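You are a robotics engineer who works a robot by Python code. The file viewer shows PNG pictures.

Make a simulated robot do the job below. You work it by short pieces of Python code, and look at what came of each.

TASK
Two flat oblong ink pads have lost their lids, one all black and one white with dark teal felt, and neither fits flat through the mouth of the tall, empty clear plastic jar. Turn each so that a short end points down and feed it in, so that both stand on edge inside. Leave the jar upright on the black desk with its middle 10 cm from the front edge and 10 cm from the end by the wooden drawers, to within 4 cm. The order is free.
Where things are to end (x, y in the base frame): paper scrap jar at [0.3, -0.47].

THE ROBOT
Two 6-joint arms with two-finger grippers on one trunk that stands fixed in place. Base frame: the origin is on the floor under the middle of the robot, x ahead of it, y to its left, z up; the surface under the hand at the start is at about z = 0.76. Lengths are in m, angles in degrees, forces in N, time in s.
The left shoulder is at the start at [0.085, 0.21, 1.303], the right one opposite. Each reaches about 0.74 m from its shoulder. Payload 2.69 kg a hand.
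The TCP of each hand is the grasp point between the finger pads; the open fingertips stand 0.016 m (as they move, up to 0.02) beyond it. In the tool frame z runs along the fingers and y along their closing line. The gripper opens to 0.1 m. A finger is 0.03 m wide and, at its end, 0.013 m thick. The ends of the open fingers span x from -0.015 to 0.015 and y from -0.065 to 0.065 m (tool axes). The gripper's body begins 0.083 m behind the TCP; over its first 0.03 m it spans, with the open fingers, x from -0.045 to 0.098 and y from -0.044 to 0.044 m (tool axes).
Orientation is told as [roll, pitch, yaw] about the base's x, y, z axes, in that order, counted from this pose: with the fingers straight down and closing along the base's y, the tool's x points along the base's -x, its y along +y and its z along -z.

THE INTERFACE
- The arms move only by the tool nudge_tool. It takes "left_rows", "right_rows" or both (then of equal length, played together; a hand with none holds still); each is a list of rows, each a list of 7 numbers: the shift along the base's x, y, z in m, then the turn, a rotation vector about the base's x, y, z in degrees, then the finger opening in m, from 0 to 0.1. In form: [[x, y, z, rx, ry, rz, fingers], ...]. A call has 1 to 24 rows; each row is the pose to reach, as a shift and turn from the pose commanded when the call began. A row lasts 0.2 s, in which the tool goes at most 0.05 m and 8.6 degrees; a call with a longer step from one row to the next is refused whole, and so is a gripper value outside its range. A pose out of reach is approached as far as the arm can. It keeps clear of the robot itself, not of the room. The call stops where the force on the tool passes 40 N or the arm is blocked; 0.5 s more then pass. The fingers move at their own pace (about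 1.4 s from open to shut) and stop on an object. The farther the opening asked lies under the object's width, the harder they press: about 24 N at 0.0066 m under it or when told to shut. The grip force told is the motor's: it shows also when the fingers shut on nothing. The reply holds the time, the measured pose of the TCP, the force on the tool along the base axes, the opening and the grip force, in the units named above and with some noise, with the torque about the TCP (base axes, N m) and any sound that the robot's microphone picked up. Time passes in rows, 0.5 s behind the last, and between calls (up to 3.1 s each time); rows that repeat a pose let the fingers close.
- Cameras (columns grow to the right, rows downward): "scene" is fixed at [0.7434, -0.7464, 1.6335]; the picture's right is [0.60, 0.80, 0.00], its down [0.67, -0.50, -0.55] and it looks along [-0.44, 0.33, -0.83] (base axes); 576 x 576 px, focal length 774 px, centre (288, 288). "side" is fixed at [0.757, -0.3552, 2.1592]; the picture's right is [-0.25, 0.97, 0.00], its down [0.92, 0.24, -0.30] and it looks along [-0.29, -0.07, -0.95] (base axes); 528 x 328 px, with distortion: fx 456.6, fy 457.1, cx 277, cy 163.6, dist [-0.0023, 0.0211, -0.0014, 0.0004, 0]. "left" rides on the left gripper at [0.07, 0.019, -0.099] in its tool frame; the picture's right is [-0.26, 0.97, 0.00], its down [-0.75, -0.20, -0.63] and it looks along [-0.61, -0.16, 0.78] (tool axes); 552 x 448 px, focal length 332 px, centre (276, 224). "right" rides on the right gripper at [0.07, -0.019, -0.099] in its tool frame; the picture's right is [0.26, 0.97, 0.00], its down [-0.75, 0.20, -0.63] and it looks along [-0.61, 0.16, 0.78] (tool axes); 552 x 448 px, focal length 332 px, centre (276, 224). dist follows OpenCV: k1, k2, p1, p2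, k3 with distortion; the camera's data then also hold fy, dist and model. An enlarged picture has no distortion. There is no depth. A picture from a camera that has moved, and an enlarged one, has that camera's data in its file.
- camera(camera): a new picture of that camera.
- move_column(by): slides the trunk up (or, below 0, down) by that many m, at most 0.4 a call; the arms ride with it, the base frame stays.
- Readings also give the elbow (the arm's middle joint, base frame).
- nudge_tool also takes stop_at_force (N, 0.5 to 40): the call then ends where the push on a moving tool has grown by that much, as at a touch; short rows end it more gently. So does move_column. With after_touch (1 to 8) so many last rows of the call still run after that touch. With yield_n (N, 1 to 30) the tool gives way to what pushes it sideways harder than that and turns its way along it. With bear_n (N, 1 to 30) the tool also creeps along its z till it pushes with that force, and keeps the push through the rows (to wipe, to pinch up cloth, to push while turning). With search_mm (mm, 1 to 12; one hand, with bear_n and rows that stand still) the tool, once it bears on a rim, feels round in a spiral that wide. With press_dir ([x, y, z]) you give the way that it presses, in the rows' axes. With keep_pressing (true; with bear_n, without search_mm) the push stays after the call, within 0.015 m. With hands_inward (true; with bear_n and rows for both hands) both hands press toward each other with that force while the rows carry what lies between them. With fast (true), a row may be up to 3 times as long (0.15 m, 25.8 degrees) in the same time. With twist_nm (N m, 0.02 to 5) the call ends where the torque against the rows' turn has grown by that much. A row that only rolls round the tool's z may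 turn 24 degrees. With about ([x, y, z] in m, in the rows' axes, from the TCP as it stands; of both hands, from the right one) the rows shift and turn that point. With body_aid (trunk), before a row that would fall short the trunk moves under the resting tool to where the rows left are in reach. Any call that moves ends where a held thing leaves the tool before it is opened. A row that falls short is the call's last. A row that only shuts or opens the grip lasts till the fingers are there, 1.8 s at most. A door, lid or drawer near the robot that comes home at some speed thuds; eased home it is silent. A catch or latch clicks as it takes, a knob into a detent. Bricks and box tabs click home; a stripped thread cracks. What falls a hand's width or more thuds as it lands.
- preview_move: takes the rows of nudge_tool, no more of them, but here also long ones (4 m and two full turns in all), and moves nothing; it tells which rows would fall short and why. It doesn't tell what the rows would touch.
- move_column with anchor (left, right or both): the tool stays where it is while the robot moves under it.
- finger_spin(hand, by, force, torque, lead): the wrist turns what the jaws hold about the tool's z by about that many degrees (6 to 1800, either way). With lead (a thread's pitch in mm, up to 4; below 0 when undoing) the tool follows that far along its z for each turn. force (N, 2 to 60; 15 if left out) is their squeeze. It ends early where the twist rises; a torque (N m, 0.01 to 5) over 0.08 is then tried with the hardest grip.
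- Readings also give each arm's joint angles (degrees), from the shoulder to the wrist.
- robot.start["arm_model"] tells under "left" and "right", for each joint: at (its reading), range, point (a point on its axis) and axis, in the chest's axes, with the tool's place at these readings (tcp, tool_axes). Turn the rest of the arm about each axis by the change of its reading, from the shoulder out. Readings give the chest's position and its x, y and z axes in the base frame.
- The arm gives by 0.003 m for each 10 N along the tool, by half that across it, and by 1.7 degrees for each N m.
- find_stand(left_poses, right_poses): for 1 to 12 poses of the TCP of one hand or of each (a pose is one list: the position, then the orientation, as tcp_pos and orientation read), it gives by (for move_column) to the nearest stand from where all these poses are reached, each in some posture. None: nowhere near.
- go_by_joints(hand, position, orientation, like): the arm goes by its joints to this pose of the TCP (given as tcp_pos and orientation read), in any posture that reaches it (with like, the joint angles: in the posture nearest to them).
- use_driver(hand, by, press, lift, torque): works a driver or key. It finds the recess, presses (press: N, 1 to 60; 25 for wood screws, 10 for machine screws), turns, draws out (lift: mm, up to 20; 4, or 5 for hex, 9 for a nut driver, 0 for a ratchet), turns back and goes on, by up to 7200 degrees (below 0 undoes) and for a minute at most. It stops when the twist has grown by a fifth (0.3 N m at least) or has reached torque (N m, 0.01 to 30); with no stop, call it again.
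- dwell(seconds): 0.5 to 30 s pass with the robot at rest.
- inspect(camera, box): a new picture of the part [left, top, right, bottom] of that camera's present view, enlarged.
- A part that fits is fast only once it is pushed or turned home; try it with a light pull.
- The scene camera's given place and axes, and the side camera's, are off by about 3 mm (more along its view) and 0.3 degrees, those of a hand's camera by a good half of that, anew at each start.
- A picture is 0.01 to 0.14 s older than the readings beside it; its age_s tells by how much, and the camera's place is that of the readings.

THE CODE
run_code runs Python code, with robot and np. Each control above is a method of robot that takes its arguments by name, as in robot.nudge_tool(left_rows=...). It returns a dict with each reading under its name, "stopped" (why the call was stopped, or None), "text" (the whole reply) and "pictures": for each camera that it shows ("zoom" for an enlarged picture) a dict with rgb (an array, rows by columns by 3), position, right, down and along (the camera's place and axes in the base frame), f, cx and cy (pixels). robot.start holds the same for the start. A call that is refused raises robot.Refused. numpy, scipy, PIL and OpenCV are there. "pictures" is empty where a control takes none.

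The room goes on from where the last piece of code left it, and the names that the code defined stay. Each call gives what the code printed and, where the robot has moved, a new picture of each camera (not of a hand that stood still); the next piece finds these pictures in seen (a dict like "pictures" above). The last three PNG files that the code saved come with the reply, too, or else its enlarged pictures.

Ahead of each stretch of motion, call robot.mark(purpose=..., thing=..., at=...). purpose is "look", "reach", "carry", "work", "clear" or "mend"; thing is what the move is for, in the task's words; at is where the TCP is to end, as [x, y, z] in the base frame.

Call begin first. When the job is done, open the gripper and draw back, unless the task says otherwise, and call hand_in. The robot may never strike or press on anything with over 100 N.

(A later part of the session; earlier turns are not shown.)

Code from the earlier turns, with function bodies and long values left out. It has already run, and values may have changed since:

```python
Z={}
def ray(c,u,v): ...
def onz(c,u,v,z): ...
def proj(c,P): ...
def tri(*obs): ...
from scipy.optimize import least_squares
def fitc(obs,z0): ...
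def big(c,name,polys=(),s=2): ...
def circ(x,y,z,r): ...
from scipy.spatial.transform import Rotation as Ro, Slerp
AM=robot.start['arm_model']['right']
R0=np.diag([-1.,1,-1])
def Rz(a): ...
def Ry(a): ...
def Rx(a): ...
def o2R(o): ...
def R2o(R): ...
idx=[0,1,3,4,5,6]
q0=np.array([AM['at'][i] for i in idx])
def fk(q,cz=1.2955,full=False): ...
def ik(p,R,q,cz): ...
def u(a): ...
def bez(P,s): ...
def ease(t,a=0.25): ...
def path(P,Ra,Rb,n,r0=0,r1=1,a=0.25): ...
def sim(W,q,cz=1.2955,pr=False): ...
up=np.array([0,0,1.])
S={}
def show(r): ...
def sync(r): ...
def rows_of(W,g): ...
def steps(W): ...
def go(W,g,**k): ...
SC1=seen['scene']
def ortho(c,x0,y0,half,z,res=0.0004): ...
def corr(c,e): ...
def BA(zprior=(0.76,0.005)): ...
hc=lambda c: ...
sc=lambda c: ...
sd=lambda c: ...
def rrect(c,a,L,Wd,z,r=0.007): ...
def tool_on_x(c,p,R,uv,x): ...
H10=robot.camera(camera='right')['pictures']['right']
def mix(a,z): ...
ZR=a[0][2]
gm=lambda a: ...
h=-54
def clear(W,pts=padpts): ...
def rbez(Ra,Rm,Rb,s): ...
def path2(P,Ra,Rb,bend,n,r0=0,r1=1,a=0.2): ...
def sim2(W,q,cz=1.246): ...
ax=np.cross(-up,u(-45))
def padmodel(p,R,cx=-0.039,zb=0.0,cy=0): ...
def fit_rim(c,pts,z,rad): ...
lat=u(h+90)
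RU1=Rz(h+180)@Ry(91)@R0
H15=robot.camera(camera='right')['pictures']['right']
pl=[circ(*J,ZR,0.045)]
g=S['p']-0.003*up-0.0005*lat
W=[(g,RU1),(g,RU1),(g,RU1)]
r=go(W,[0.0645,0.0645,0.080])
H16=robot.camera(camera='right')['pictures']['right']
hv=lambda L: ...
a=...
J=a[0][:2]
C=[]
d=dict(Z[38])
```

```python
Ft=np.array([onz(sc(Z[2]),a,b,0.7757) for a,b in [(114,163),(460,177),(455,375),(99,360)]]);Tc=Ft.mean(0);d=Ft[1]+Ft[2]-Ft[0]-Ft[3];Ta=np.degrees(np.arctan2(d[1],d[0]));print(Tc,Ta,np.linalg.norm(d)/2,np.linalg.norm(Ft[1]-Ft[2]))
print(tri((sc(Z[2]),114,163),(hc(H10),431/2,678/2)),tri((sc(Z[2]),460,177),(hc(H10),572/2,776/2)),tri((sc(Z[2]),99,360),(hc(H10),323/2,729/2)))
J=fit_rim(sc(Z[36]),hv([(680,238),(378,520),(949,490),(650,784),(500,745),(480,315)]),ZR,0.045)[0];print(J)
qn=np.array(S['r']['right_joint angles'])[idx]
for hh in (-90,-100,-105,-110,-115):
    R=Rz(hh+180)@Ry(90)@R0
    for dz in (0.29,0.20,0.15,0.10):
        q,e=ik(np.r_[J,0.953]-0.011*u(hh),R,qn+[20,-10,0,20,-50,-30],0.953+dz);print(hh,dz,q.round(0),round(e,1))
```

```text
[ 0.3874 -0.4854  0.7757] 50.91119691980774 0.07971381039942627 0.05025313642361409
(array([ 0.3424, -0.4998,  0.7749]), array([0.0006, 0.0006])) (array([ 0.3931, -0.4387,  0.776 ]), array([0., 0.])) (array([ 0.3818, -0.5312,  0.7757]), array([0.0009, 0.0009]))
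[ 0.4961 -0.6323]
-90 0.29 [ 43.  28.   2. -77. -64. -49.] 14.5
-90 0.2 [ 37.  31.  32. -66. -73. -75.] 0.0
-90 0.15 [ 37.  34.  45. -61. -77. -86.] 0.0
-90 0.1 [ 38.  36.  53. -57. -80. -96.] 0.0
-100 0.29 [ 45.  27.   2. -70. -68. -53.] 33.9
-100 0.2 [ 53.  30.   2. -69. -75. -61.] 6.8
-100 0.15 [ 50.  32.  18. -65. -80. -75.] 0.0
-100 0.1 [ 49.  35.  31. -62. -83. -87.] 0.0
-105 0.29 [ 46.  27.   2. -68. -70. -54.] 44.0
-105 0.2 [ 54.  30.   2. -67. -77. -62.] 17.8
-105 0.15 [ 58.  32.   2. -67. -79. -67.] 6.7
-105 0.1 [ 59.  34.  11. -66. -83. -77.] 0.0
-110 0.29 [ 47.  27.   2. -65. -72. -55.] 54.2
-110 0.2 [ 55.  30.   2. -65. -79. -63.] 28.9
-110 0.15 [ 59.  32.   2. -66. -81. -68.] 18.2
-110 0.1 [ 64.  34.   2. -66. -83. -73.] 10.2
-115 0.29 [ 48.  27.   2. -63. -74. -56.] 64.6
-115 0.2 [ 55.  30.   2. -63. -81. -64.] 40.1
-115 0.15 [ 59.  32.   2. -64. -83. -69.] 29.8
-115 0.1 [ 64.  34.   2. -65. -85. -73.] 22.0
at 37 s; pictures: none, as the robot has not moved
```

```python
sync(S['r'])
RT=Rz(Ta)@R0
gT=np.r_[Tc[:2],0.7925]-0.003*u(Ta)
fing=np.array([[x,y,z] for x in(-.015,.015) for y in(-.055,-.04,.04,.055) for z in(.02,0,-.04,-.08)]+[[-.045,y,-.083] for y in(-.044,0,.044)])
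for b in (0,20,40):
    W=path2([S['p'],S['p']-0.05*u(h)+0.06*up,gT+0.18*up,gT+0.061*up],S['R'],RT,ax*b,18,0,1,0.2)
    print(b,steps(W),clear(W[2:],fing));q=sim2(W,qn)
    if b==20:W1=W
cz=1.19
q=ik(gT,RT,q,cz)[0];e=np.array([0.2165,-0.485,0.7925])
q=sim2(path([gT,e],RT,R0,14),q,cz)
p1=np.array([0.183,-0.485,0.76]);q=sim2(path([e,e+0.02*up,p1+0.05*up,p1],R0,R0,8),q,cz)
h2=-97;RU2=Rz(h2+180)@Ry(90)@R0;A2=np.r_[J,1.043]+0.009*u(70)
p2=p1+[0.01,0,0.045];q=ik(p2,R0,q,cz)[0]
for b in (0,20,40):
    W=path2([p2,p2+[0.06,-0.02,0.11],np.array([0.45,-0.58,1.10]),A2],R0,RU2,ax*b,20,0,1,0.2)
    print(b,steps(W),clear(W));q3=sim2(W,q,cz)
print(q3)
print(robot.preview_move(right_rows=rows_of(W1,0.05))['text'])
```

```text
0 (np.float64(0.020405378224214534), np.float64(7.821230425600293)) (np.float64(0.0102), np.float64(0.8335))
  min [   8.   34.   44.  -88. -108.  -89.] max [ 13.  44. 100.  44. -37. -43.] step [ 1.  2. 10. 14. 10. 13.] err 0.0
20 (np.float64(0.020405378224214534), np.float64(8.959330456296628)) (np.float64(0.01), np.float64(0.8335))
  min [   7.   31.   44.  -88. -105.  -80.] max [ 11.  44. 102.  44. -37. -43.] step [ 1.  3.  9. 12.  8.  9.] err 0.0
40 (np.float64(0.020405378224214534), np.float64(10.305623110600127)) (np.float64(0.01), np.float64(0.8335))
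  min [   5.   27.   44.  -88. -103.  -70.] max [ 11.  44. 103.  44. -37. -43.] step [ 2.  4.  8. 14.  7.  6.] err 0.0
  min [-31.  44.  84.  43. -96. -52.] max [ 11.  64. 116.  57. -73.  15.] step [4. 2. 4. 2. 3. 7.] err 0.0
  min [-38.  57. 114.  51. -73.  10.] max [-31.  70. 120.  59. -66.  18.] step [2. 5. 3. 3. 3. 3.] err 0.0
0 (np.float64(0.35323811337019484), np.float64(142.22671132775406)) (np.float64(0.0198), np.float64(0.787))
  min [ -40.   33.   28.  -64. -115.  -83.] max [ 46.  75. 124.  59. -64.  20.] step [31. 39. 47. 77. 15. 46.] err 70.2
20 (np.float64(0.35323811337019484), np.float64(142.19448278153527)) (np.float64(0.0198), np.float64(0.7868))
  min [ -40.   33.   28.  -64. -115.  -80.] max [ 46.  73. 126.  59. -64.  22.] step [22. 37. 31. 71. 15. 46.] err 51.8
40 (np.float64(0.35323811337019484), np.float64(142.1807068203893)) (np.float64(0.0198), np.float64(0.7866))
  min [ -40.   33.   28.  -64. -115.  -79.] max [ 46.  72. 129.  59. -64.  24.] step [17. 30. 21. 57. 16. 39.] err 37.7
[ 45.8416  32.9226  27.5344 -63.8292 -78.9765 -79.4241]
every row is in reach
at 37 s; pictures: scene, side
```

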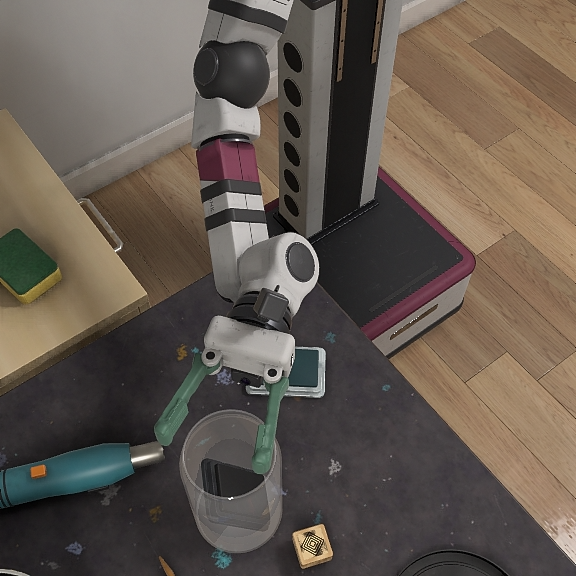

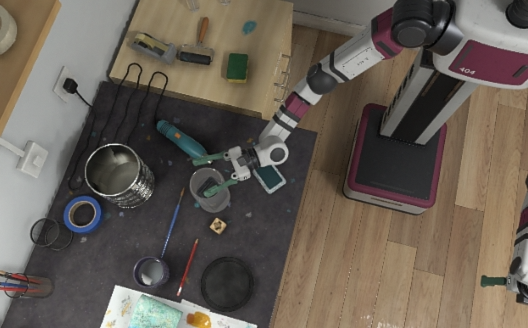

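```python
def steps2(W):
    return round(max(np.linalg.norm(a[0]-b[0]) for a,b in zip(W,W[1:])),3),round(max(np.degrees(Ro.from_matrix(a[1]@b[1].T).magnitude()) for a,b in zip(W,W[1:])),1)
for cz,zh in ((1.19,1.043),(1.246,1.099)):
    qa=ik(p2,R0,np.array([-30,60,110,55,-72,10.]),cz)[0];A2[2]=zh
    qb=ik(A2,RU2,q3,cz)[0]
    W=[fk(qa+(qb-qa)*ease(i/20,0.2),cz) for i in range(1,21)]
    print(cz,steps2(W),clear(W))
    for p,R in W[1::2]:print('   ',p,R[:,2],R[:,0])
```

```text
1.19 (np.float64(0.045), np.float64(9.2)) (np.float64(0.0), np.float64(0.7812))
    [ 0.2102 -0.5072  0.8068] [ 0.0407 -0.0694 -0.9968] [-0.9983 -0.0452 -0.0376]
    [ 0.2547 -0.5689  0.8193] [ 0.1343 -0.2697 -0.9535] [-0.9807 -0.1741 -0.0889]
    [ 0.2975 -0.6363  0.8453] [ 0.1855 -0.5042 -0.8434] [-0.9531 -0.3013 -0.0296]
    [ 0.3264 -0.6834  0.874 ] [ 0.1606 -0.6878 -0.7079] [-0.9256 -0.3539  0.1339]
    [ 0.3494 -0.7087  0.9014] [ 0.0855 -0.817  -0.5702] [-0.8723 -0.3379  0.3534]
    [ 0.3744 -0.7133  0.9285] [-0.007  -0.8996 -0.4366] [-0.7596 -0.2792  0.5874]
    [ 0.4069 -0.6995  0.9586] [-0.0863 -0.9493 -0.3022] [-0.5688 -0.2021  0.7973]
    [ 0.4489 -0.6693  0.9959] [-0.1294 -0.9788 -0.1587] [-0.3055 -0.1129  0.9455]
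    [ 0.486  -0.6367  1.0303] [-0.1289 -0.9908 -0.0413] [-0.0779 -0.0314  0.9965]
    [ 0.4991 -0.6239  1.043 ] [-0.1219 -0.9925 -0.    ] [-0.  0.  1.]
1.246 (np.float64(0.037), np.float64(8.5)) (np.float64(0.0), np.float64(0.78))
    [ 0.2061 -0.503   0.8057] [ 0.0171 -0.0626 -0.9979] [-0.9991 -0.0397 -0.0147]
    [ 0.2422 -0.5527  0.8135] [ 0.0528 -0.2425 -0.9687] [-0.988  -0.1538 -0.0154]
    [ 0.2833 -0.6067  0.8347] [ 0.0633 -0.456  -0.8877] [-0.9585 -0.2756  0.0732]
    [ 0.3185 -0.6454  0.8647] [ 0.0377 -0.6317 -0.7743] [-0.9085 -0.3444  0.2368]
    [ 0.3508 -0.6684  0.901 ] [-0.0107 -0.7678 -0.6406] [-0.8239 -0.3562  0.4407]
    [ 0.3832 -0.6766  0.9427] [-0.0653 -0.8671 -0.4938] [-0.6905 -0.318   0.6497]
    [ 0.4183 -0.6712  0.9895] [-0.1102 -0.935  -0.3372] [-0.502  -0.2405  0.8308]
    [ 0.457  -0.6534  1.0417] [-0.132  -0.9762 -0.1721] [-0.2651 -0.1326  0.9551]
    [ 0.4883 -0.6323  1.0842] [-0.1277 -0.9909 -0.0436] [-0.0674 -0.0352  0.9971]
    [ 0.4991 -0.6239  1.099 ] [-0.1219 -0.9925 -0.    ] [-0.  0.  1.]
at 37 s; pictures: none, as the robot has not moved
```

```python
import time
# pad body frame: x long, y wide, z toward felt; origin at the centre of mass
ZC=0.0065
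def ring(L,Wd,z,c,nl,nw):
    P=[]
    for s in(1,-1):
        P+=[(x,s*Wd/2,z) for x in np.linspace(-L/2+c,L/2-c,nl)]+[(s*L/2,y,z) for y in np.linspace(-Wd/2+c,Wd/2-c,nw)]
    return P
PT=np.array(ring(.098,.068,0,.004,5,3)+ring(.098,.068,.004,.004,2,3)+ring(.092,.062,.011,.003,2,3)+ring(.080,.050,.015,.001,4,3))-[0,0,ZC]
from scipy.spatial import ConvexHull
EQ=np.unique(ConvexHull(PT).equations.round(5),axis=0);NN=EQ[:,:3];DD=EQ[:,3]
M=0.04;IB=M/12*np.array([.064**2+.014**2,.094**2+.014**2,.094**2+.064**2])
def cr(a,b):return np.stack([a[...,1]*b[...,2]-a[...,2]*b[...,1],a[...,2]*b[...,0]-a[...,0]*b[...,2],a[...,0]*b[...,1]-a[...,1]*b[...,0]],-1)
def run(X,R,mu,T,gfun,dt=3e-4):
    N=len(X);X=X.reshape(-1,3).copy();R=R.reshape(-1,3,3).copy();V=0*X;Wv=0*X;oth=np.arange(2*N)^1;mub=np.repeat(mu,2)
    for it in range(int(T/dt)):
        rr=PT@R.transpose(0,2,1);P=rr+X[:,None]
        rad=np.hypot(P[...,0],P[...,1])
        b1,k1=np.nonzero(P[...,2]<0);b2,k2=np.nonzero(rad>0.047)
        Lc=(P-X[oth][:,None])@R[oth]
        b3,k3=np.nonzero((np.abs(Lc[...,0])<.049)&(np.abs(Lc[...,1])<.034)&(np.abs(Lc[...,2]-.001)<.0075))
        sdv=Lc[b3,k3]@NN.T+DD;j=sdv.argmax(1);d3=-sdv[np.arange(len(j)),j];m=d3>0;b3,k3,j,d3=b3[m],k3[m],j[m],d3[m]
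        n=np.concatenate([np.tile([0,0,1.],(len(b1),1)),-P[b2,k2]*[1,1,0]/rad[b2,k2][:,None],np.einsum('nij,nj->ni',R[oth[b3]],NN[j])])
        d=np.r_[-P[b1,k1,2],rad[b2,k2]-0.047,d3];b=np.r_[b1,b2,b3];k=np.r_[k1,k2,k3];o=len(b1)+len(b2)
        ra=rr[b,k];v=V[b]+cr(Wv[b],ra);ob=oth[b3];rb=P[b3,k3]-X[ob];v[o:]-=V[ob]+cr(Wv[ob],rb)
        vn=(v*n).sum(1);fn=np.maximum(6000*d-4*vn*np.minimum(d/2e-5,1),0);vt=v-vn[:,None]*n;s=np.sqrt((vt*vt).sum(1))+1e-9
        f=fn[:,None]*n-vt*np.minimum(mub[b]*fn/s,25)[:,None]
        Fo=np.zeros_like(X);Tq=np.zeros_like(X);np.add.at(Fo,b,f);np.add.at(Tq,b,cr(ra,f));np.add.at(Fo,ob,-f[o:]);np.add.at(Tq,ob,-cr(rb,f[o:]))
        V+=dt*(Fo/M+gfun(it*dt));Wv+=dt*np.einsum('nij,nj->ni',R,np.einsum('nji,nj->ni',R,Tq)/IB)
        X+=dt*V;R=Ro.from_rotvec(Wv*dt).as_matrix()@R
    return X.reshape(N,2,3),R.reshape(N,2,3,3)
def padR(az,lean):
    x=np.cos(np.radians(lean))*up-np.sin(np.radians(lean))*u(az);z=np.cos(np.radians(lean))*u(az)+np.sin(np.radians(lean))*up
    return np.c_[x,np.cross(z,x),z]
def rep(X,R,lab):
    for x,r_,l in zip(X,R,lab):
        print(l,' | '.join('axis %2.0f feltup %3.0f az %4.0f low %2.0f'%(np.degrees(np.arccos(abs(r_[i][2,0]))),np.degrees(np.arcsin(r_[i][2,2])),np.degrees(np.arctan2(r_[i][1,2],r_[i][0,2])),1000*((PT@r_[i].T)[:,2].min()+x[i][2])) for i in(0,1)))
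X0=[];Rr=[];mu=[];lab=[]
for m_ in(0.35,0.7):
  for mis in(0,20,35,60):
    for s_ in(0.008,0.014):
        Rb=padR(0,39);xb=np.array([0.028,0,0.0002])+Rb@[.049,0,ZC]
        Rt=padR(mis,0);xt=(s_+ZC)*u(mis)+[0,0,0.149]
        X0.append([xb,xt]);Rr.append([Rb,Rt]);mu.append(m_);lab.append((m_,mis,s_))
t0=time.time();mu=np.array(mu)
X1,R1=run(np.array(X0),np.array(Rr),mu,1.0,lambda t:-9.81*up);rep(X1,R1,lab);print(time.time()-t0)
```

```text
(0.35, 0, 0.008) axis 43 feltup  43 az   -0 low -0 | axis 43 feltup  43 az   -0 low 22
(0.35, 0, 0.014) axis 43 feltup  43 az   -0 low -0 | axis 43 feltup  43 az   -0 low 22
(0.35, 20, 0.008) axis 43 feltup  43 az    1 low -0 | axis 34 feltup  34 az   21 low 31
(0.35, 20, 0.014) axis 43 feltup  43 az    3 low -0 | axis 33 feltup  33 az   24 low 31
(0.35, 35, 0.008) axis 43 feltup  43 az    2 low -0 | axis 43 feltup  43 az    2 low 22
(0.35, 35, 0.014) axis 43 feltup  43 az    1 low -0 | axis 33 feltup  33 az   25 low 31
(0.35, 60, 0.008) axis 43 feltup  43 az    4 low -0 | axis 30 feltup -29 az   20 low 72
(0.35, 60, 0.014) axis 43 feltup  43 az    3 low -0 | axis 37 feltup  36 az   23 low 31
(0.7, 0, 0.008) axis 42 feltup  42 az   -0 low -0 | axis 42 feltup  42 az   -0 low 21
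(0.7, 0, 0.014) axis 42 feltup  42 az    0 low -0 | axis 42 feltup  42 az    0 low 21
(0.7, 20, 0.008) axis 43 feltup  43 az    3 low -0 | axis 24 feltup  23 az   30 low 30
(0.7, 20, 0.014) axis 43 feltup  43 az    5 low -0 | axis 27 feltup  26 az   31 low 31
(0.7, 35, 0.008) axis 43 feltup  43 az    2 low -0 | axis  6 feltup   1 az   11 low 32
(0.7, 35, 0.014) axis 43 feltup  43 az    5 low -0 | axis 27 feltup  26 az   33 low 30
(0.7, 60, 0.008) axis 43 feltup  43 az    3 low -0 | axis 11 feltup -10 az   34 low 50
(0.7, 60, 0.014) axis 43 feltup  43 az    8 low -0 | axis 15 feltup -11 az   23 low 47
0.7486186027526855
at 37 s; pictures: none, as the robot has not moved
```

```python
def tiltg(amax,az,t1=1.6,th=0.3,t2=2.2):
    def g(t):
        a=np.radians(amax)*(ease(t/t1) if t<t1+th else 1-ease((t-t1-th)/t2))
        return 9.81*(np.sin(a)*u(az)-np.cos(a)*up)
    return g
for am in (50,70):
    t0=time.time();X2,R2=run(X1,R1,mu,4.6,tiltg(am,0));print(am,time.time()-t0);rep(X2,R2,lab)
```

```text
50 3.7257094383239746
(0.35, 0, 0.008) axis 43 feltup  43 az   -0 low -0 | axis 43 feltup  43 az   -0 low 22
(0.35, 0, 0.014) axis 43 feltup  43 az   -0 low -0 | axis 43 feltup  43 az   -0 low 22
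(0.35, 20, 0.008) axis 42 feltup  42 az    2 low -0 | axis  0 feltup   0 az    4 low 29
(0.35, 20, 0.014) axis 42 feltup  42 az    4 low -0 | axis  0 feltup   0 az    5 low 29
(0.35, 35, 0.008) axis 43 feltup  43 az    2 low -0 | axis 43 feltup  43 az    2 low 22
(0.35, 35, 0.014) axis 42 feltup  42 az    3 low -0 | axis  0 feltup   0 az    5 low 29
(0.35, 60, 0.008) axis 42 feltup  42 az   10 low -0 | axis  0 feltup   0 az   12 low 29
(0.35, 60, 0.014) axis 42 feltup  42 az    4 low -0 | axis  1 feltup   1 az    7 low 29
(0.7, 0, 0.008) axis 43 feltup  43 az   -0 low -0 | axis 43 feltup  43 az   -0 low 22
(0.7, 0, 0.014) axis 43 feltup  43 az    0 low -0 | axis 43 feltup  43 az    0 low 22
(0.7, 20, 0.008) axis 42 feltup  42 az    4 low -0 | axis  0 feltup   0 az    4 low 29
(0.7, 20, 0.014) axis 42 feltup  42 az    3 low -0 | axis  0 feltup   0 az    3 low 29
(0.7, 35, 0.008) axis 42 feltup  42 az    9 low -0 | axis  0 feltup   0 az   10 low 29
(0.7, 35, 0.014) axis 42 feltup  42 az    5 low -0 | axis  0 feltup   0 az    5 low 29
(0.7, 60, 0.008) axis 43 feltup  43 az   -2 low -0 | axis 10 feltup  -5 az   34 low 48
(0.7, 60, 0.014) axis 42 feltup  42 az   15 low -0 | axis  0 feltup   0 az   15 low 29
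70 3.41493821144104
(0.35, 0, 0.008) axis 42 feltup  42 az   -0 low -0 | axis  0 feltup   0 az   -0 low 29
(0.35, 0, 0.014) axis 42 feltup  42 az   -0 low -0 | axis  0 feltup   0 az   -0 low 29
(0.35, 20, 0.008) axis 42 feltup  42 az    7 low -0 | axis  9 feltup   9 az   11 low 28
(0.35, 20, 0.014) axis 43 feltup  43 az    9 low -0 | axis 42 feltup  42 az    9 low 22
(0.35, 35, 0.008) axis 42 feltup  42 az    1 low -0 | axis  0 feltup   0 az    1 low 29
(0.35, 35, 0.014) axis 42 feltup  42 az    7 low -0 | axis 13 feltup  13 az   11 low 28
(0.35, 60, 0.008) axis 42 feltup  42 az    9 low -0 | axis  0 feltup   0 az   11 low 29
(0.35, 60, 0.014) axis 43 feltup  43 az    9 low -0 | axis 42 feltup  42 az   10 low 22
(0.7, 0, 0.008) axis 40 feltup  40 az   -0 low -0 | axis  8 feltup   8 az   -0 low 26
(0.7, 0, 0.014) axis 40 feltup  40 az    0 low -0 | axis  6 feltup   6 az    0 low 27
(0.7, 20, 0.008) axis 41 feltup  41 az    6 low -0 | axis  1 feltup   1 az    7 low 28
(0.7, 20, 0.014) axis 43 feltup  43 az    7 low -0 | axis 41 feltup  41 az    9 low 22
(0.7, 35, 0.008) axis 42 feltup  42 az    8 low -0 | axis  0 feltup   0 az    8 low 29
(0.7, 35, 0.014) axis 41 feltup  41 az    7 low -0 | axis  8 feltup   8 az    8 low 27
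(0.7, 60, 0.008) axis 43 feltup  43 az    1 low -0 | axis 10 feltup  -2 az   36 low 47
(0.7, 60, 0.014) axis 41 feltup  41 az   14 low -0 | axis  1 feltup   1 az   15 low 28
at 37 s; pictures: none, as the robot has not moved
```

```python
def summ(X,R):
    out=[]
    for x,r_ in zip(X,R):
        out.append('%2.0f/%2.0f(%2.0f)'%(np.degrees(np.arccos(abs(r_[0][2,0]))),np.degrees(np.arccos(abs(r_[1][2,0]))),max(0,*[1000*((PT@r_[i].T)[:,2].min()+x[i][2]) for i in(0,1)])))
    return ' '.join(out)
sel=[0,2,3,8,10,11]
for az in (0,60,90,120,180):
    for am in (70,85):
        X2,R2=run(X1[sel],R1[sel],mu[sel],4.6,tiltg(am,az));print(az,am,summ(X2,R2))
print('black alone')
mus=np.array([0.25,0.4,0.7,1.0])
Rb=padR(0,39);xb=np.array([0.028,0,0.0002])+Rb@[.049,0,ZC]
Xa=np.array([[xb,[0,0,500.]]]*4);Ra=np.array([[Rb,padR(0,0)]]*4)
for am in (45,55):
  for az in(0,20):
    X3,R3=run(Xa,Ra,mus,3.6,tiltg(am,az,1.2,0.2,1.6));print(am,az,[(round(np.degrees(np.arcsin(r_[0][2,2]))),round(np.degrees(np.arctan2(r_[0][1,2],r_[0][0,2]))),round(1000*x[0][0])) for x,r_ in zip(X3,R3)])
```

```text
0 70 42/ 0(29) 42/ 9(28) 43/42(22) 40/ 8(26) 41/ 1(28) 43/41(22)
0 85  0/ 0( 0)  0/ 0( 0)  0/ 0( 0) 36/36(15)  1/ 1( 0)  1/ 1( 0)
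60 70 41/41(20) 43/ 2(35) 43/ 0(35) 39/39(17) 41/ 0(35) 40/ 4(34)
60 85  0/ 0( 0) 43/ 1(35) 43/ 1(35) 22/23( 0) 39/25(29) 39/25(29)
90 70 41/41(20) 43/37(31) 43/37(31) 39/39(17) 43/36(31) 43/36(31)
90 85 39/39(19) 43/37(31) 43/37(31) 39/39(17) 42/35(31) 42/35(31)
120 70 42/42(21) 43/37(32) 43/37(32) 39/39(17) 43/37(32) 43/37(32)
120 85 41/41(20) 43/37(32) 43/37(32) 38/38(17) 43/37(32) 43/37(32)
180 70 43/43(22) 43/37(32) 43/37(32) 40/40(20) 43/37(32) 43/37(32)
180 85 41/41(20) 43/37(32) 43/37(32) 39/39(19) 43/36(32) 43/37(32)
black alone
45 0 [(43, 0, 3), (43, 0, 3), (-1, 0, 30), (-1, 0, 30)]
45 20 [(43, 1, 3), (43, 1, 3), (43, 1, 3), (-1, 3, 30)]
55 0 [(0, 0, 31), (0, 0, 31), (-1, 0, 30), (-1, 0, 30)]
55 20 [(0, 7, 30), (0, 4, 30), (-1, 6, 30), (-1, 7, 30)]
at 37 s; pictures: none, as the robot has not moved
```

```python
def ikall(p,R,cz,n=14):
    rng=np.random.default_rng(0);out=[]
    for i in range(n):
        q,e=ik(p,R,np.array([rng.uniform(-30,50),rng.uniform(0,60),rng.uniform(20,110),rng.uniform(-150,150),rng.uniform(-100,100),rng.uniform(-160,160)]),cz)
        if e<0.5 and not any(np.abs(q-o).max()<2 for o in out):out.append(q)
    return [o.round(0) for o in out]
def toolR(z,x):
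    z=np.array(z,float);z/=np.linalg.norm(z);x=np.array(x,float);x-=z*(x@z);x/=np.linalg.norm(x);return np.c_[x,np.cross(z,x),z]
def tl(az,a):return Ro.from_rotvec(np.cross(up,u(az))*a,degrees=True).as_matrix()
cz=1.166
RG=Rz(-54+180)@Ry(90)@R0
print('jar',ikall(np.r_[J,0.872]-0.017*u(-54),RG,cz))
for p in ([0.45,-0.58,0.96],[0.36,-0.51,0.96],[0.29,-0.45,0.93]):print('tilt',ikall(np.array(p),tl(50,60)@RG,cz))
print('place',ikall(np.array([0.289,-0.457,0.872])-0.017*u(-54),RG,cz))
for sx in(1,-1):
    print('camera side',sx)
    for el in(45,60):
        print(' press',el,ikall(np.r_[Tc[:2],0.795],toolR(np.cos(np.radians(el))*u(Ta+180)-np.sin(np.radians(el))*up,sx*u(Ta-90)),cz))
        print(' edge',el,ikall(np.array([0.42,-0.38,0.795]),toolR(np.cos(np.radians(el))*u(-90)-np.sin(np.radians(el))*up,sx*u(0)),cz))
    for hh in(-90,-80):print(' grip',hh,ikall(np.array([0.42,-0.343,0.768]),toolR(u(hh),sx*u(hh+90)),cz))
for c_ in(1.3,1.34,1.38):
    for z in(1.05,0.868):print('insert',c_,z,ikall(np.array([0.289,-0.457,z]),Rz(-28)@R0,c_))
```

```text
jar [array([ 11.,  36.,  47., -84., -39., -49.]), array([  8.,  42.,  76., 130.,  47.,  94.])]
tilt [array([  -4.,   41.,   75.,  -82.,  -44., -114.]), array([ -6.,  50., 102., 127.,  55.,  36.])]
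tilt [array([ -22.,   34.,  100.,  -82.,  -52., -123.]), array([-24.,  45., 127., 121.,  66.,  31.])]
tilt [array([ -34.,   22.,  107., -100.,  -52., -116.]), array([-37.,  22., 135., 101.,  52.,  32.])]
place [array([-33.,  11., 104., -93., -49., -66.]), array([-35.,  16., 132., 111.,  55.,  82.])]
camera side 1
 press 45 [array([  30.,   22.,   54.,  -17., -110., -150.])]
 edge 45 [array([ 16.,  18.,  98., 151., 111., -12.])]
 press 60 [array([  24.,   28.,   71.,    1., -113., -149.])]
 edge 60 []
 grip -90 [array([ 27.,  -4.,  46.,  91., 100.,  19.])]
 grip -80 [array([16., -7., 64., 83., 88., 12.]), array([  20.,   -5.,   28.,  -94.,  -91., -138.])]
camera side -1
 press 45 [array([  30.,   22.,   54.,  -17., -110.,   30.])]
 edge 45 [array([ 16.,  18.,  98., 151., 111., 168.]), array([ 17.,   2.,  80., -43., -98.,  -1.])]
 press 60 [array([  24.,   28.,   71.,    1., -113.,   31.])]
 edge 60 [array([  18.,    8.,   89.,  -22., -107.,   -4.])]
 grip -90 [array([  27.,   -4.,   46.,   91.,  100., -161.])]
 grip -80 [array([  16.,   -7.,   64.,   83.,   88., -168.]), array([ 20.,  -5.,  28., -94., -91.,  42.])]
insert 1.3 1.05 [array([ -26.,  103.,   99.,  -80.,   64., -150.])]
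insert 1.3 0.868 [array([  -9.,   56.,   82., -122.,   77., -162.]), array([-11.,  44., 105.,  43., -90.,  35.])]
insert 1.34 1.05 [array([ -16.,   86.,   98.,  -96.,   76., -149.]), array([-22.,  88., 126.,  77., -74.,  59.]), array([-53., 129., 124.,  88., -25.,  66.])]
insert 1.34 0.868 [array([  -7.,   50.,   74., -127.,   73., -167.]), array([ -9.,  37.,  95.,  37., -86.,  29.])]
insert 1.38 1.05 [array([ -13.,   76.,   95., -105.,   79., -151.]), array([-16.,  70., 122.,  65., -87.,  53.])]
insert 1.38 0.868 [array([ -6.,  33.,  85.,  33., -80.,  23.])]
at 37 s; pictures: none, as the robot has not moved
```

```python
def fkj(q,cz):
    R=np.eye(3);t=np.array([0.0009,0.0004,cz]);out=[]
    for k,i in enumerate(idx):
        a=np.array(AM['axis'][i]);a/=np.linalg.norm(a);p=np.array(AM['point'][i]);out.append((R@p+t,R@a))
        r=Ro.from_rotvec(a*np.radians(q[k]-AM['at'][i])).as_matrix();t=t+R@(p-r@p);R=R@r
    return out
def ring3(c,a,r):
    e1=np.cross(a,[0.3,0.5,0.8]);e1/=np.linalg.norm(e1);e2=np.cross(a,e1);t=np.linspace(0,2*np.pi,33)[:,None];return c+r*(np.cos(t)*e1+np.sin(t)*e2)
def wristpl(q,cz):
    p,a=fkj(q,cz)[4];return [ring3(p+0.04*a,a,0.04),ring3(p-0.10*a,a,0.04),ring3(p-0.045*a,a,0.04)]
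print(fkj(qn,1.246)[4],fkj(q0,1.2955)[4])
big(sd(Z[9]),'a.png',wristpl(q0,1.2955))
Z[39]=robot.inspect(camera='scene',box=[160,130,380,400])['pictures']['zoom'];big(sc(Z[39]),'b.png',wristpl(qn,1.246))
big(sc(SC1),'c.png',wristpl(np.array([-2.0,56.2,74.3,57.7,-79.5,-1.2]),1.246))
```

```text
(array([ 0.3598, -0.4692,  0.9497]), array([0.583 , 0.4432, 0.6809])) (array([ 0.3213, -0.3999,  1.1879]), array([ 0.5112, -0.8594,  0.0002]))
at 37 s; pictures: a.png, b.png, c.png
```

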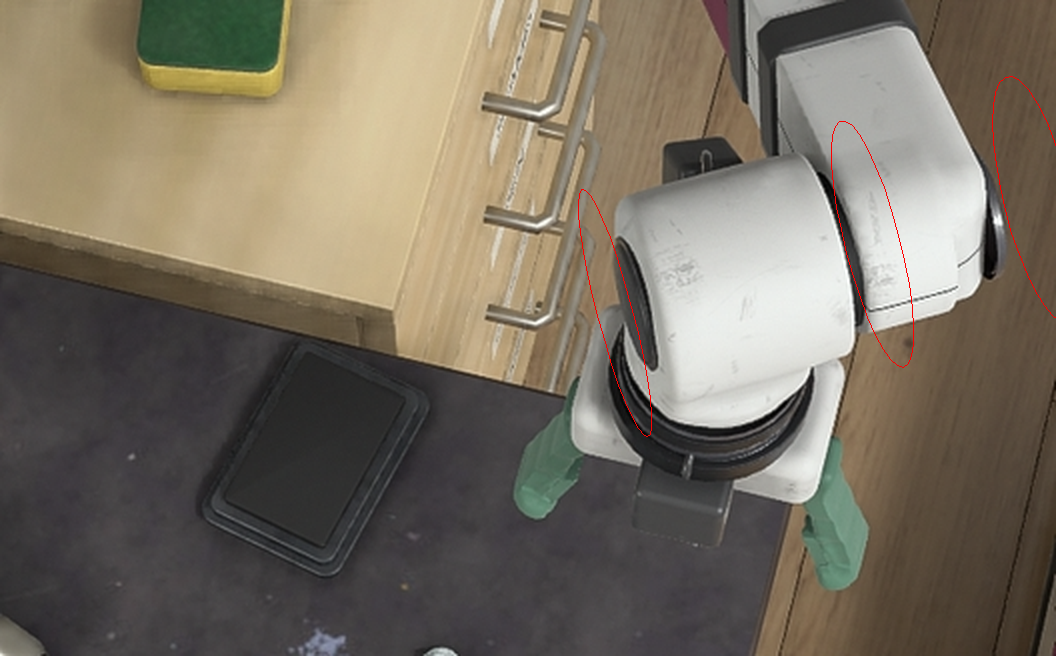

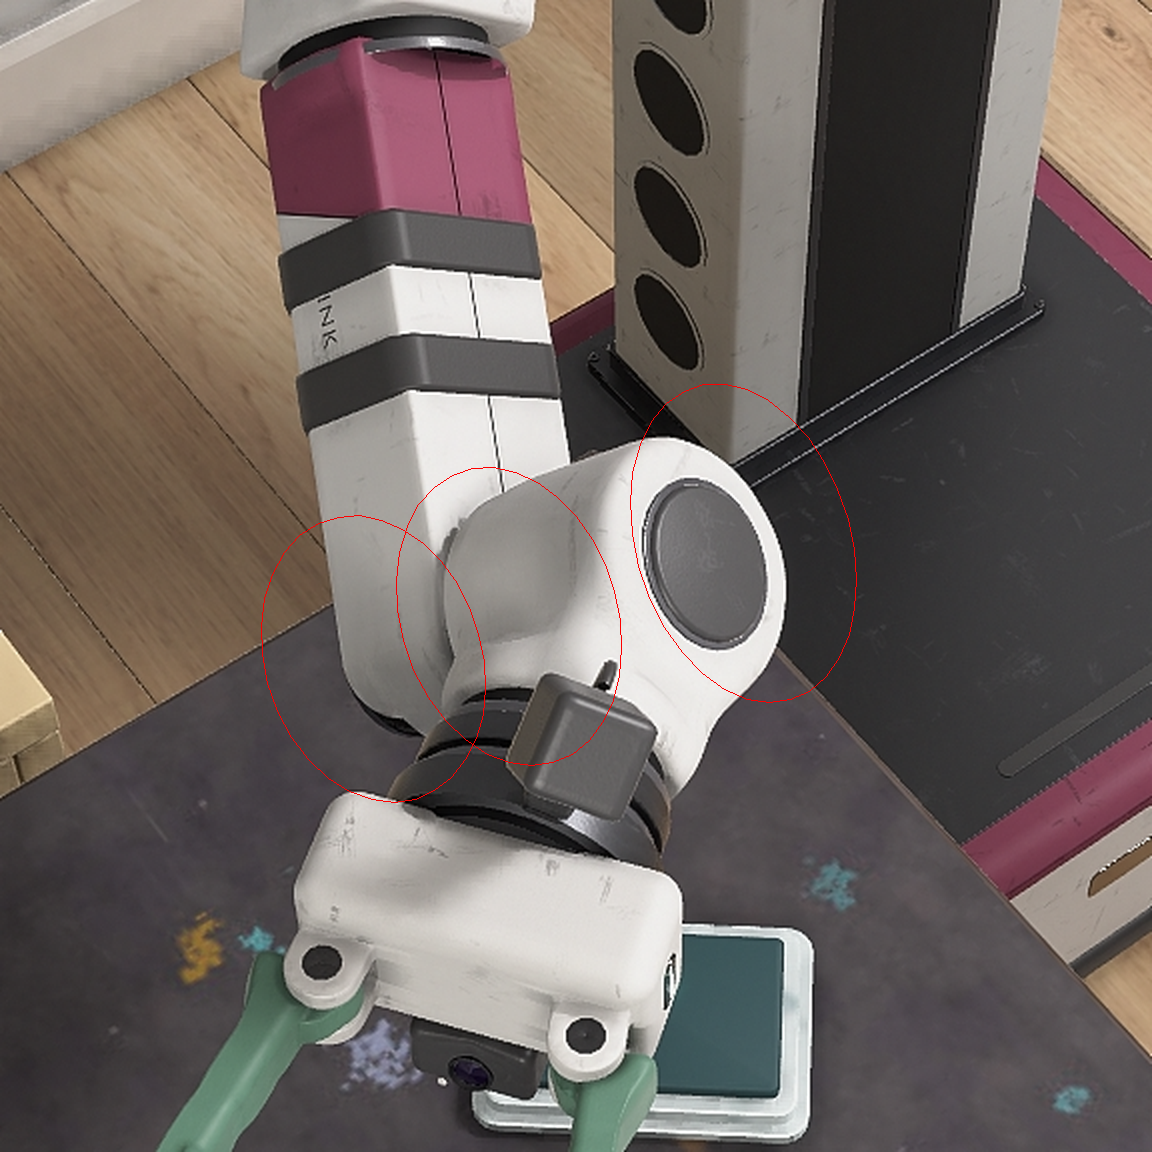

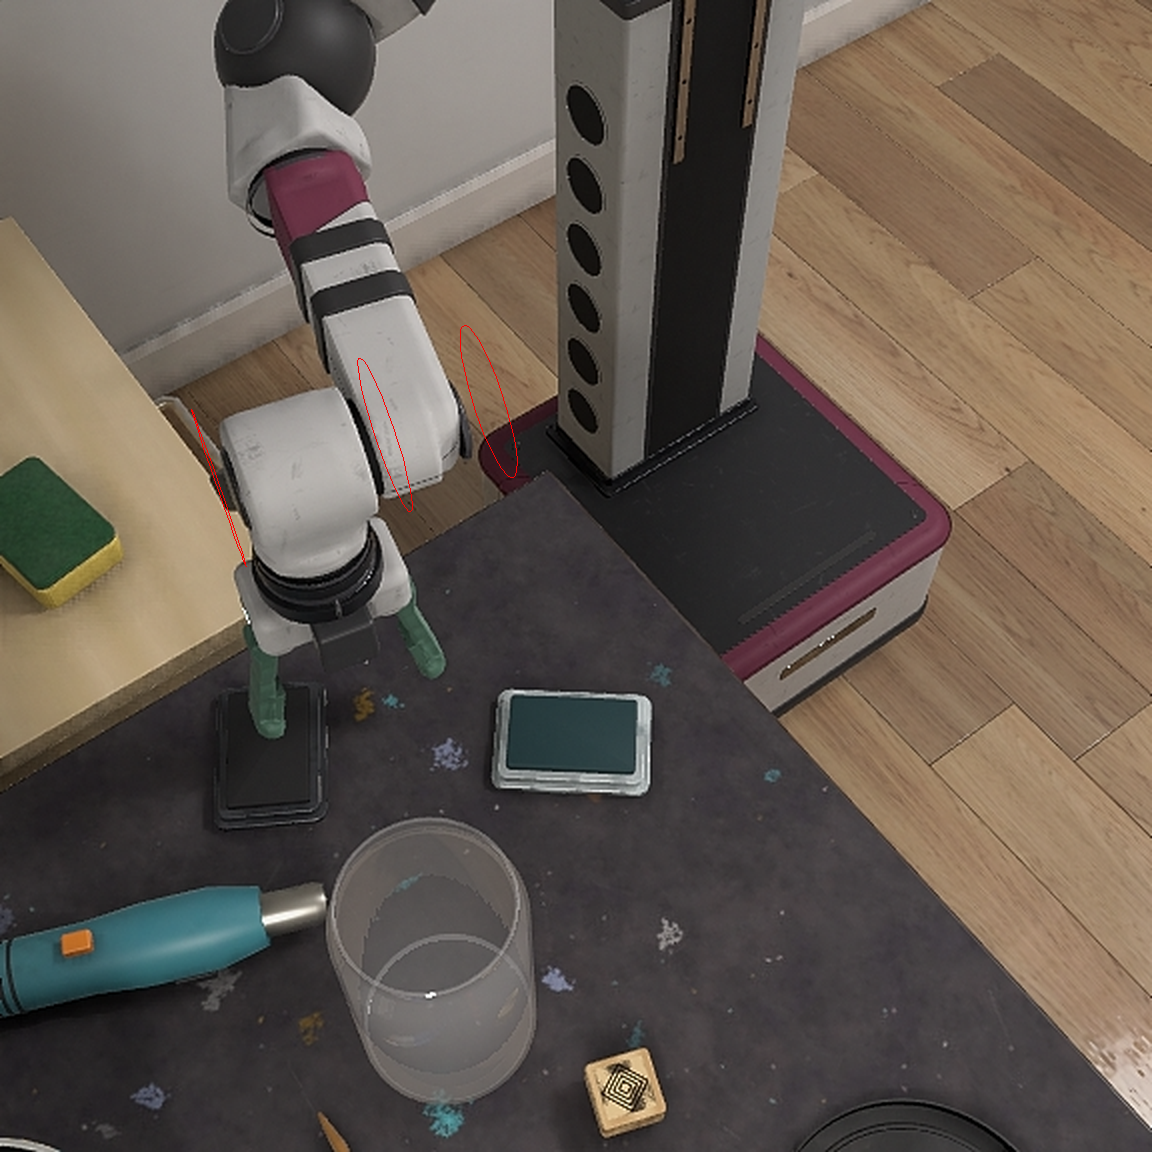

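```python
sync(S['r'])
J=np.array([0.4965,-0.6326])
gJ=np.r_[J,0.953]-0.019*u(-54)+0.0005*lat
robot.mark(purpose='reach',thing='clear plastic jar',at=[float(gJ[0]),float(gJ[1]),0.89])
W=path([S['p'],S['p']+0.004*up,gJ+0.002*up,gJ],S['R'],RG,4)
r=go(W,0.1)
pm=np.array(r['right_tcp_pos']);Rm=o2R(r['right_orientation'])
print('jar in tool',Rm.T@(np.r_[J,ZR]-pm))
H17=robot.camera(camera='right')['pictures']['right']
pl=[circ(*J,ZR,0.045),circ(*J,pm[2]-0.012,0.049)]
big(H17,'b.png',pl)
Z[40]=robot.inspect(camera='scene',box=[140,370,330,560])['pictures']['zoom'];big(sc(Z[40]),'a.png',pl)
```

```text
stopped: None
clock: 38.1
right_tcp_pos: [0.485, -0.6166, 0.9539]
right_orientation: [171.4, 89.6, -62.8]
right_wrist_force: [-0.2, 0.6, -0.4]
right_wrist_torque: [0.01, 0.0, -0.01]
right_gripper_width: 0.1004
right_gripper_force: 0.1
right_joint angles: [10.7, 35.9, 0.0, 48.0, -83.9, -39.1, -50.1]
right_elbow: [0.1504, -0.3805, 1.0244]
right joints allow a turn about the tool's z of: [220.0, -120.0]
trunk travel left (down, up): [-0.804, 0.136]
chest position: [0.0008, 0.0002, 1.2458]
aim [ 0.4857 -0.6169  0.953 ] err [-0.0007  0.0003  0.0009] [-0.3554 -0.1835 -0.2   ]
jar in tool [-0.0188  0.      0.0196]
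at 38 s; pictures: scene, right, side, b.png, a.png
```

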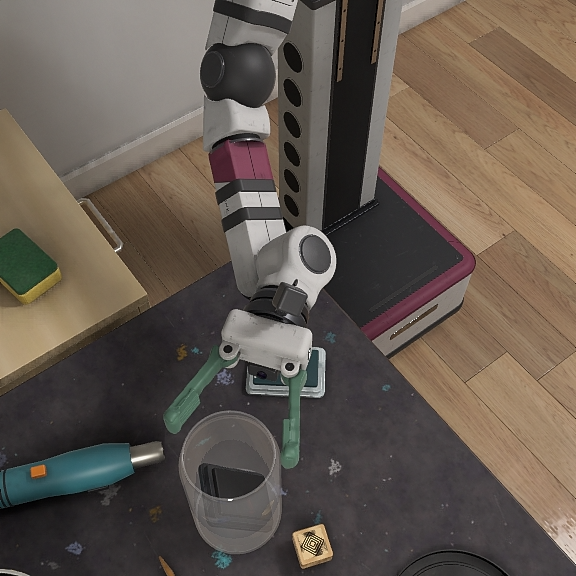

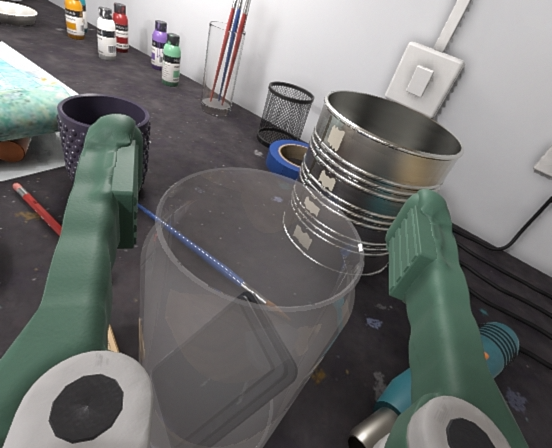

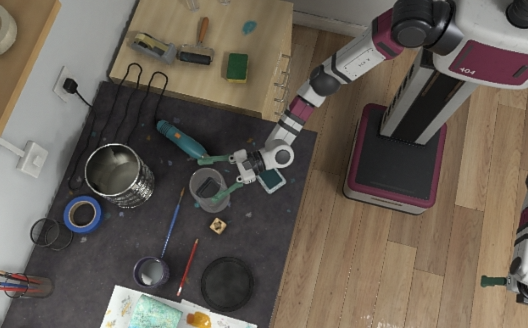

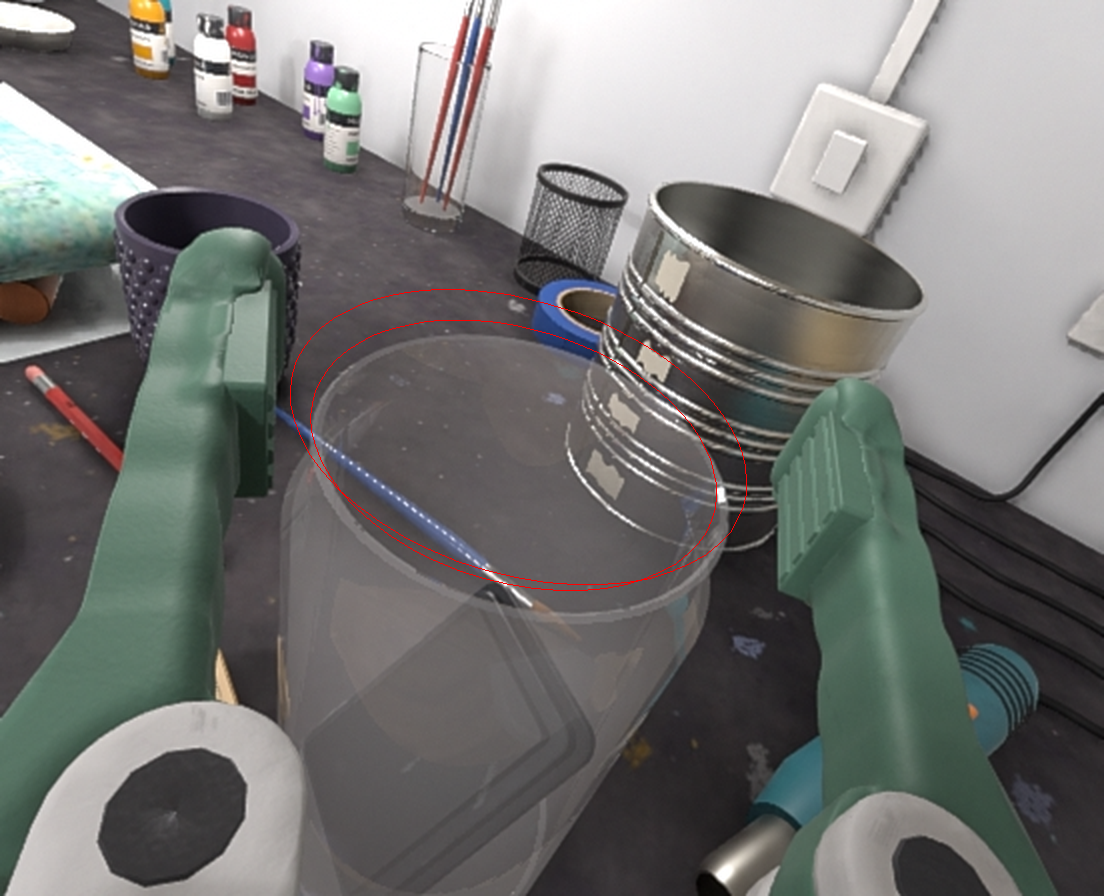

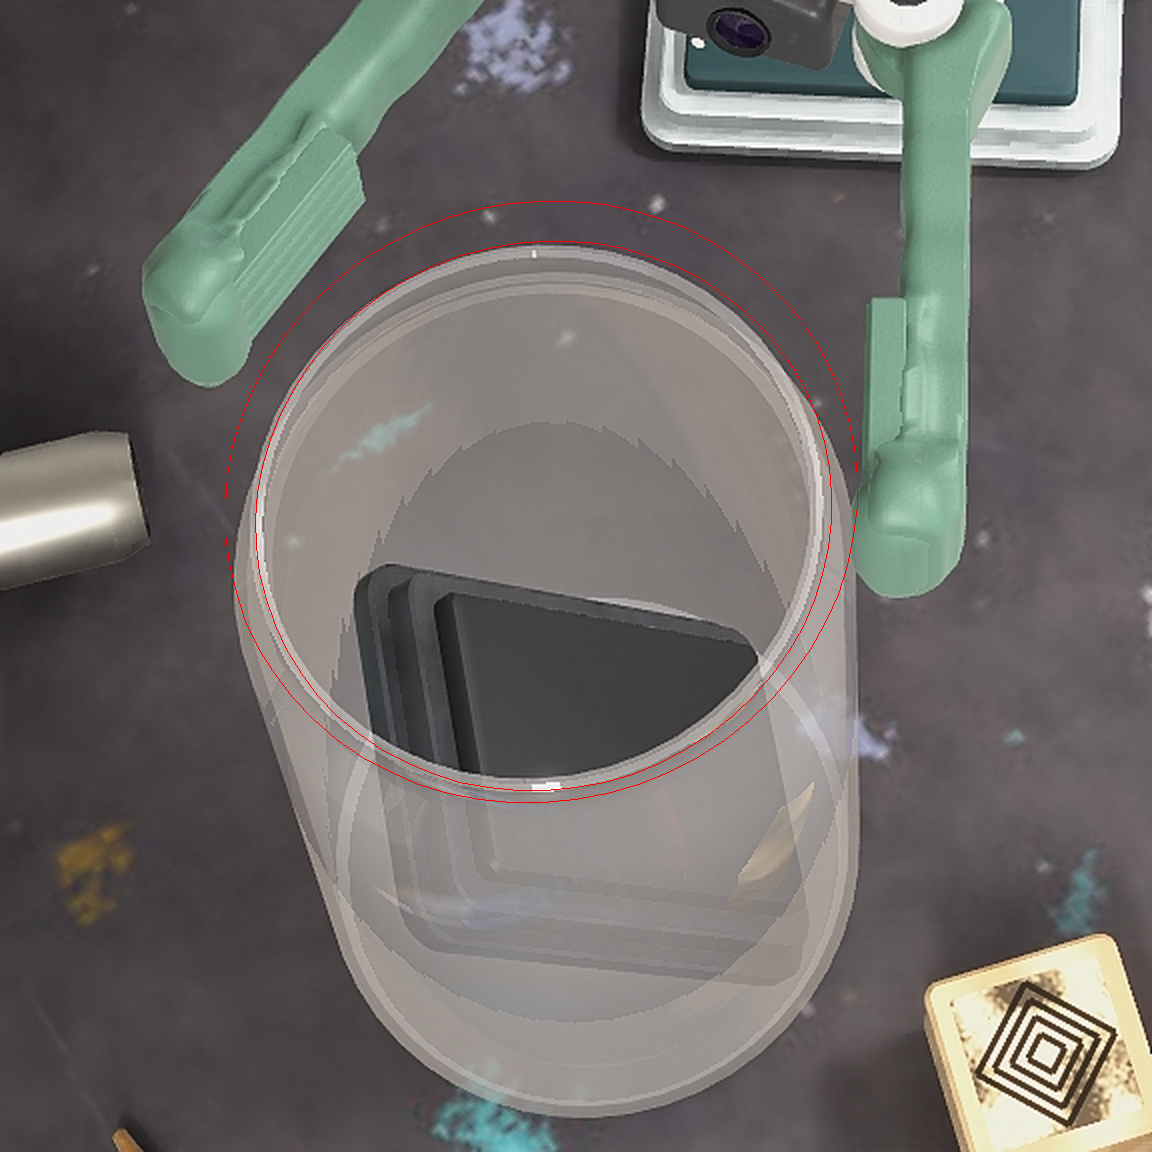

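```python
rimH=hv([(313,420),(460,335),(560,349),(680,420),(729,510),(690,592),(575,623),(450,597),(350,516),(350,364)])
rimS=hv([(548,245),(255,525),(826,495),(530,792),(370,745),(360,320)])
for nm,c in (('raw',H17),('corr',hc(H17))):
    s=least_squares(lambda p:[np.hypot(*(onz(c,a,b,p[2])[:2]-p[:2]))-0.0448 for a,b in rimH],np.r_[J,ZR]);print(nm,s.x,np.abs(s.fun).max(),Rm.T@(s.x-pm))
    a=fitc([(c,rimH),(sc(Z[40]),rimS)],0.93);print('  both',a,Rm.T@(a[0][:3]-pm))
    # finger pad corners, for symmetry
    print('  pads',tool_on_x(c,pm,Rm,(268/2,383/2),0.0115),tool_on_x(c,pm,Rm,(842/2,510/2),0.0115))
print('scene pads',tool_on_x(sc(Z[40]),pm,Rm,(355/2,152/2),0.0115),tool_on_x(sc(Z[40]),pm,Rm,(871/2,298/2),0.0115))
print(fit_rim(sc(Z[40]),rimS,ZR,0.0448))
```

```text
raw [ 0.4914 -0.6286  0.935 ] 0.001229689405849263 [-0.019   0.0018  0.0133]
  both (array([ 0.4943, -0.6325,  0.9314,  0.0459]), np.float64(0.0027030859393824824)) [-0.0226  0.0018  0.0182]
  pads [ 0.0115 -0.0417 -0.0231] [ 0.0115  0.044  -0.025 ]
corr [ 0.4953 -0.6298  0.931 ] 0.0012175917455708313 [-0.0231 -0.0007  0.0165]
  both (array([ 0.4956, -0.6316,  0.9297,  0.0454]), np.float64(0.0016296719353455294)) [-0.0243  0.0001  0.0182]
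  pads [ 0.0115 -0.0425 -0.0252] [ 0.0115  0.0373 -0.0268]
scene pads [ 0.0115  0.0425 -0.0155] [ 0.0115 -0.0419 -0.0168]
(array([ 0.4968, -0.6332]), np.float64(0.0006264782274607444))
at 38 s; pictures: none, as the robot has not moved
```

```python
r=robot.move_column(by=-0.063);show(r);sync(r)
g=S['p']+0.006*u(-54)
r=go([((S['p']+g)/2,RG),(g,RG),(g,RG),(g,RG)],[0.1,0.1,0.093,0.084])
H18=robot.camera(camera='right')['pictures']['right'];big(H18,'b.png')
Z[41]=robot.inspect(camera='scene',box=[140,370,330,560])['pictures']['zoom'];big(sc(Z[41]),'a.png',pl[:1])
Z[42]=robot.inspect(camera='side',box=[160,145,270,220])['pictures']['zoom'];big(sd(Z[42]),'c.png')
```

```text
stopped: None
clock: 39.4
right_tcp_pos: [0.4841, -0.6171, 0.8905]
right_orientation: [176.2, 89.5, -58.1]
right_wrist_force: [0.1, 0.4, -1.0]
right_wrist_torque: [0.0, 0.02, -0.01]
right_gripper_width: 0.1004
right_gripper_force: 0.0
right_joint angles: [10.5, 35.9, 0.0, 48.2, -83.7, -39.2, -50.2]
right_elbow: [0.1521, -0.3783, 0.9576]
trunk travel left (down, up): [-0.741, 0.199]
chest position: [-0.0007, 0.0002, 1.1831]
stopped: None
clock: 41.4
right_tcp_pos: [0.4874, -0.623, 0.8898]
right_orientation: [6.9, 89.6, 133.0]
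right_wrist_force: [0.0, 0.4, 0.8]
right_mean force: [-0.16, 0.84, 0.24]
right_wrist_torque: [0.04, -0.04, -0.03]
right_gripper_width: 0.0995
right_gripper_force: 22.0
right_joint angles: [11.4, 36.6, 0.0, 46.6, -83.7, -37.7, -49.6]
right_elbow: [0.1529, -0.3805, 0.9617]
right joints allow a turn about the tool's z of: [220.0, -120.0]
trunk travel left (down, up): [-0.741, 0.199]
chest position: [-0.0005, 0.0003, 1.1831]
aim [ 0.4876 -0.622   0.8905] err [-0.0002 -0.001  -0.0007] [0.2928 0.2725 0.1   ]
at 41 s; pictures: scene, right, left, side, b.png, a.png, c.png
```

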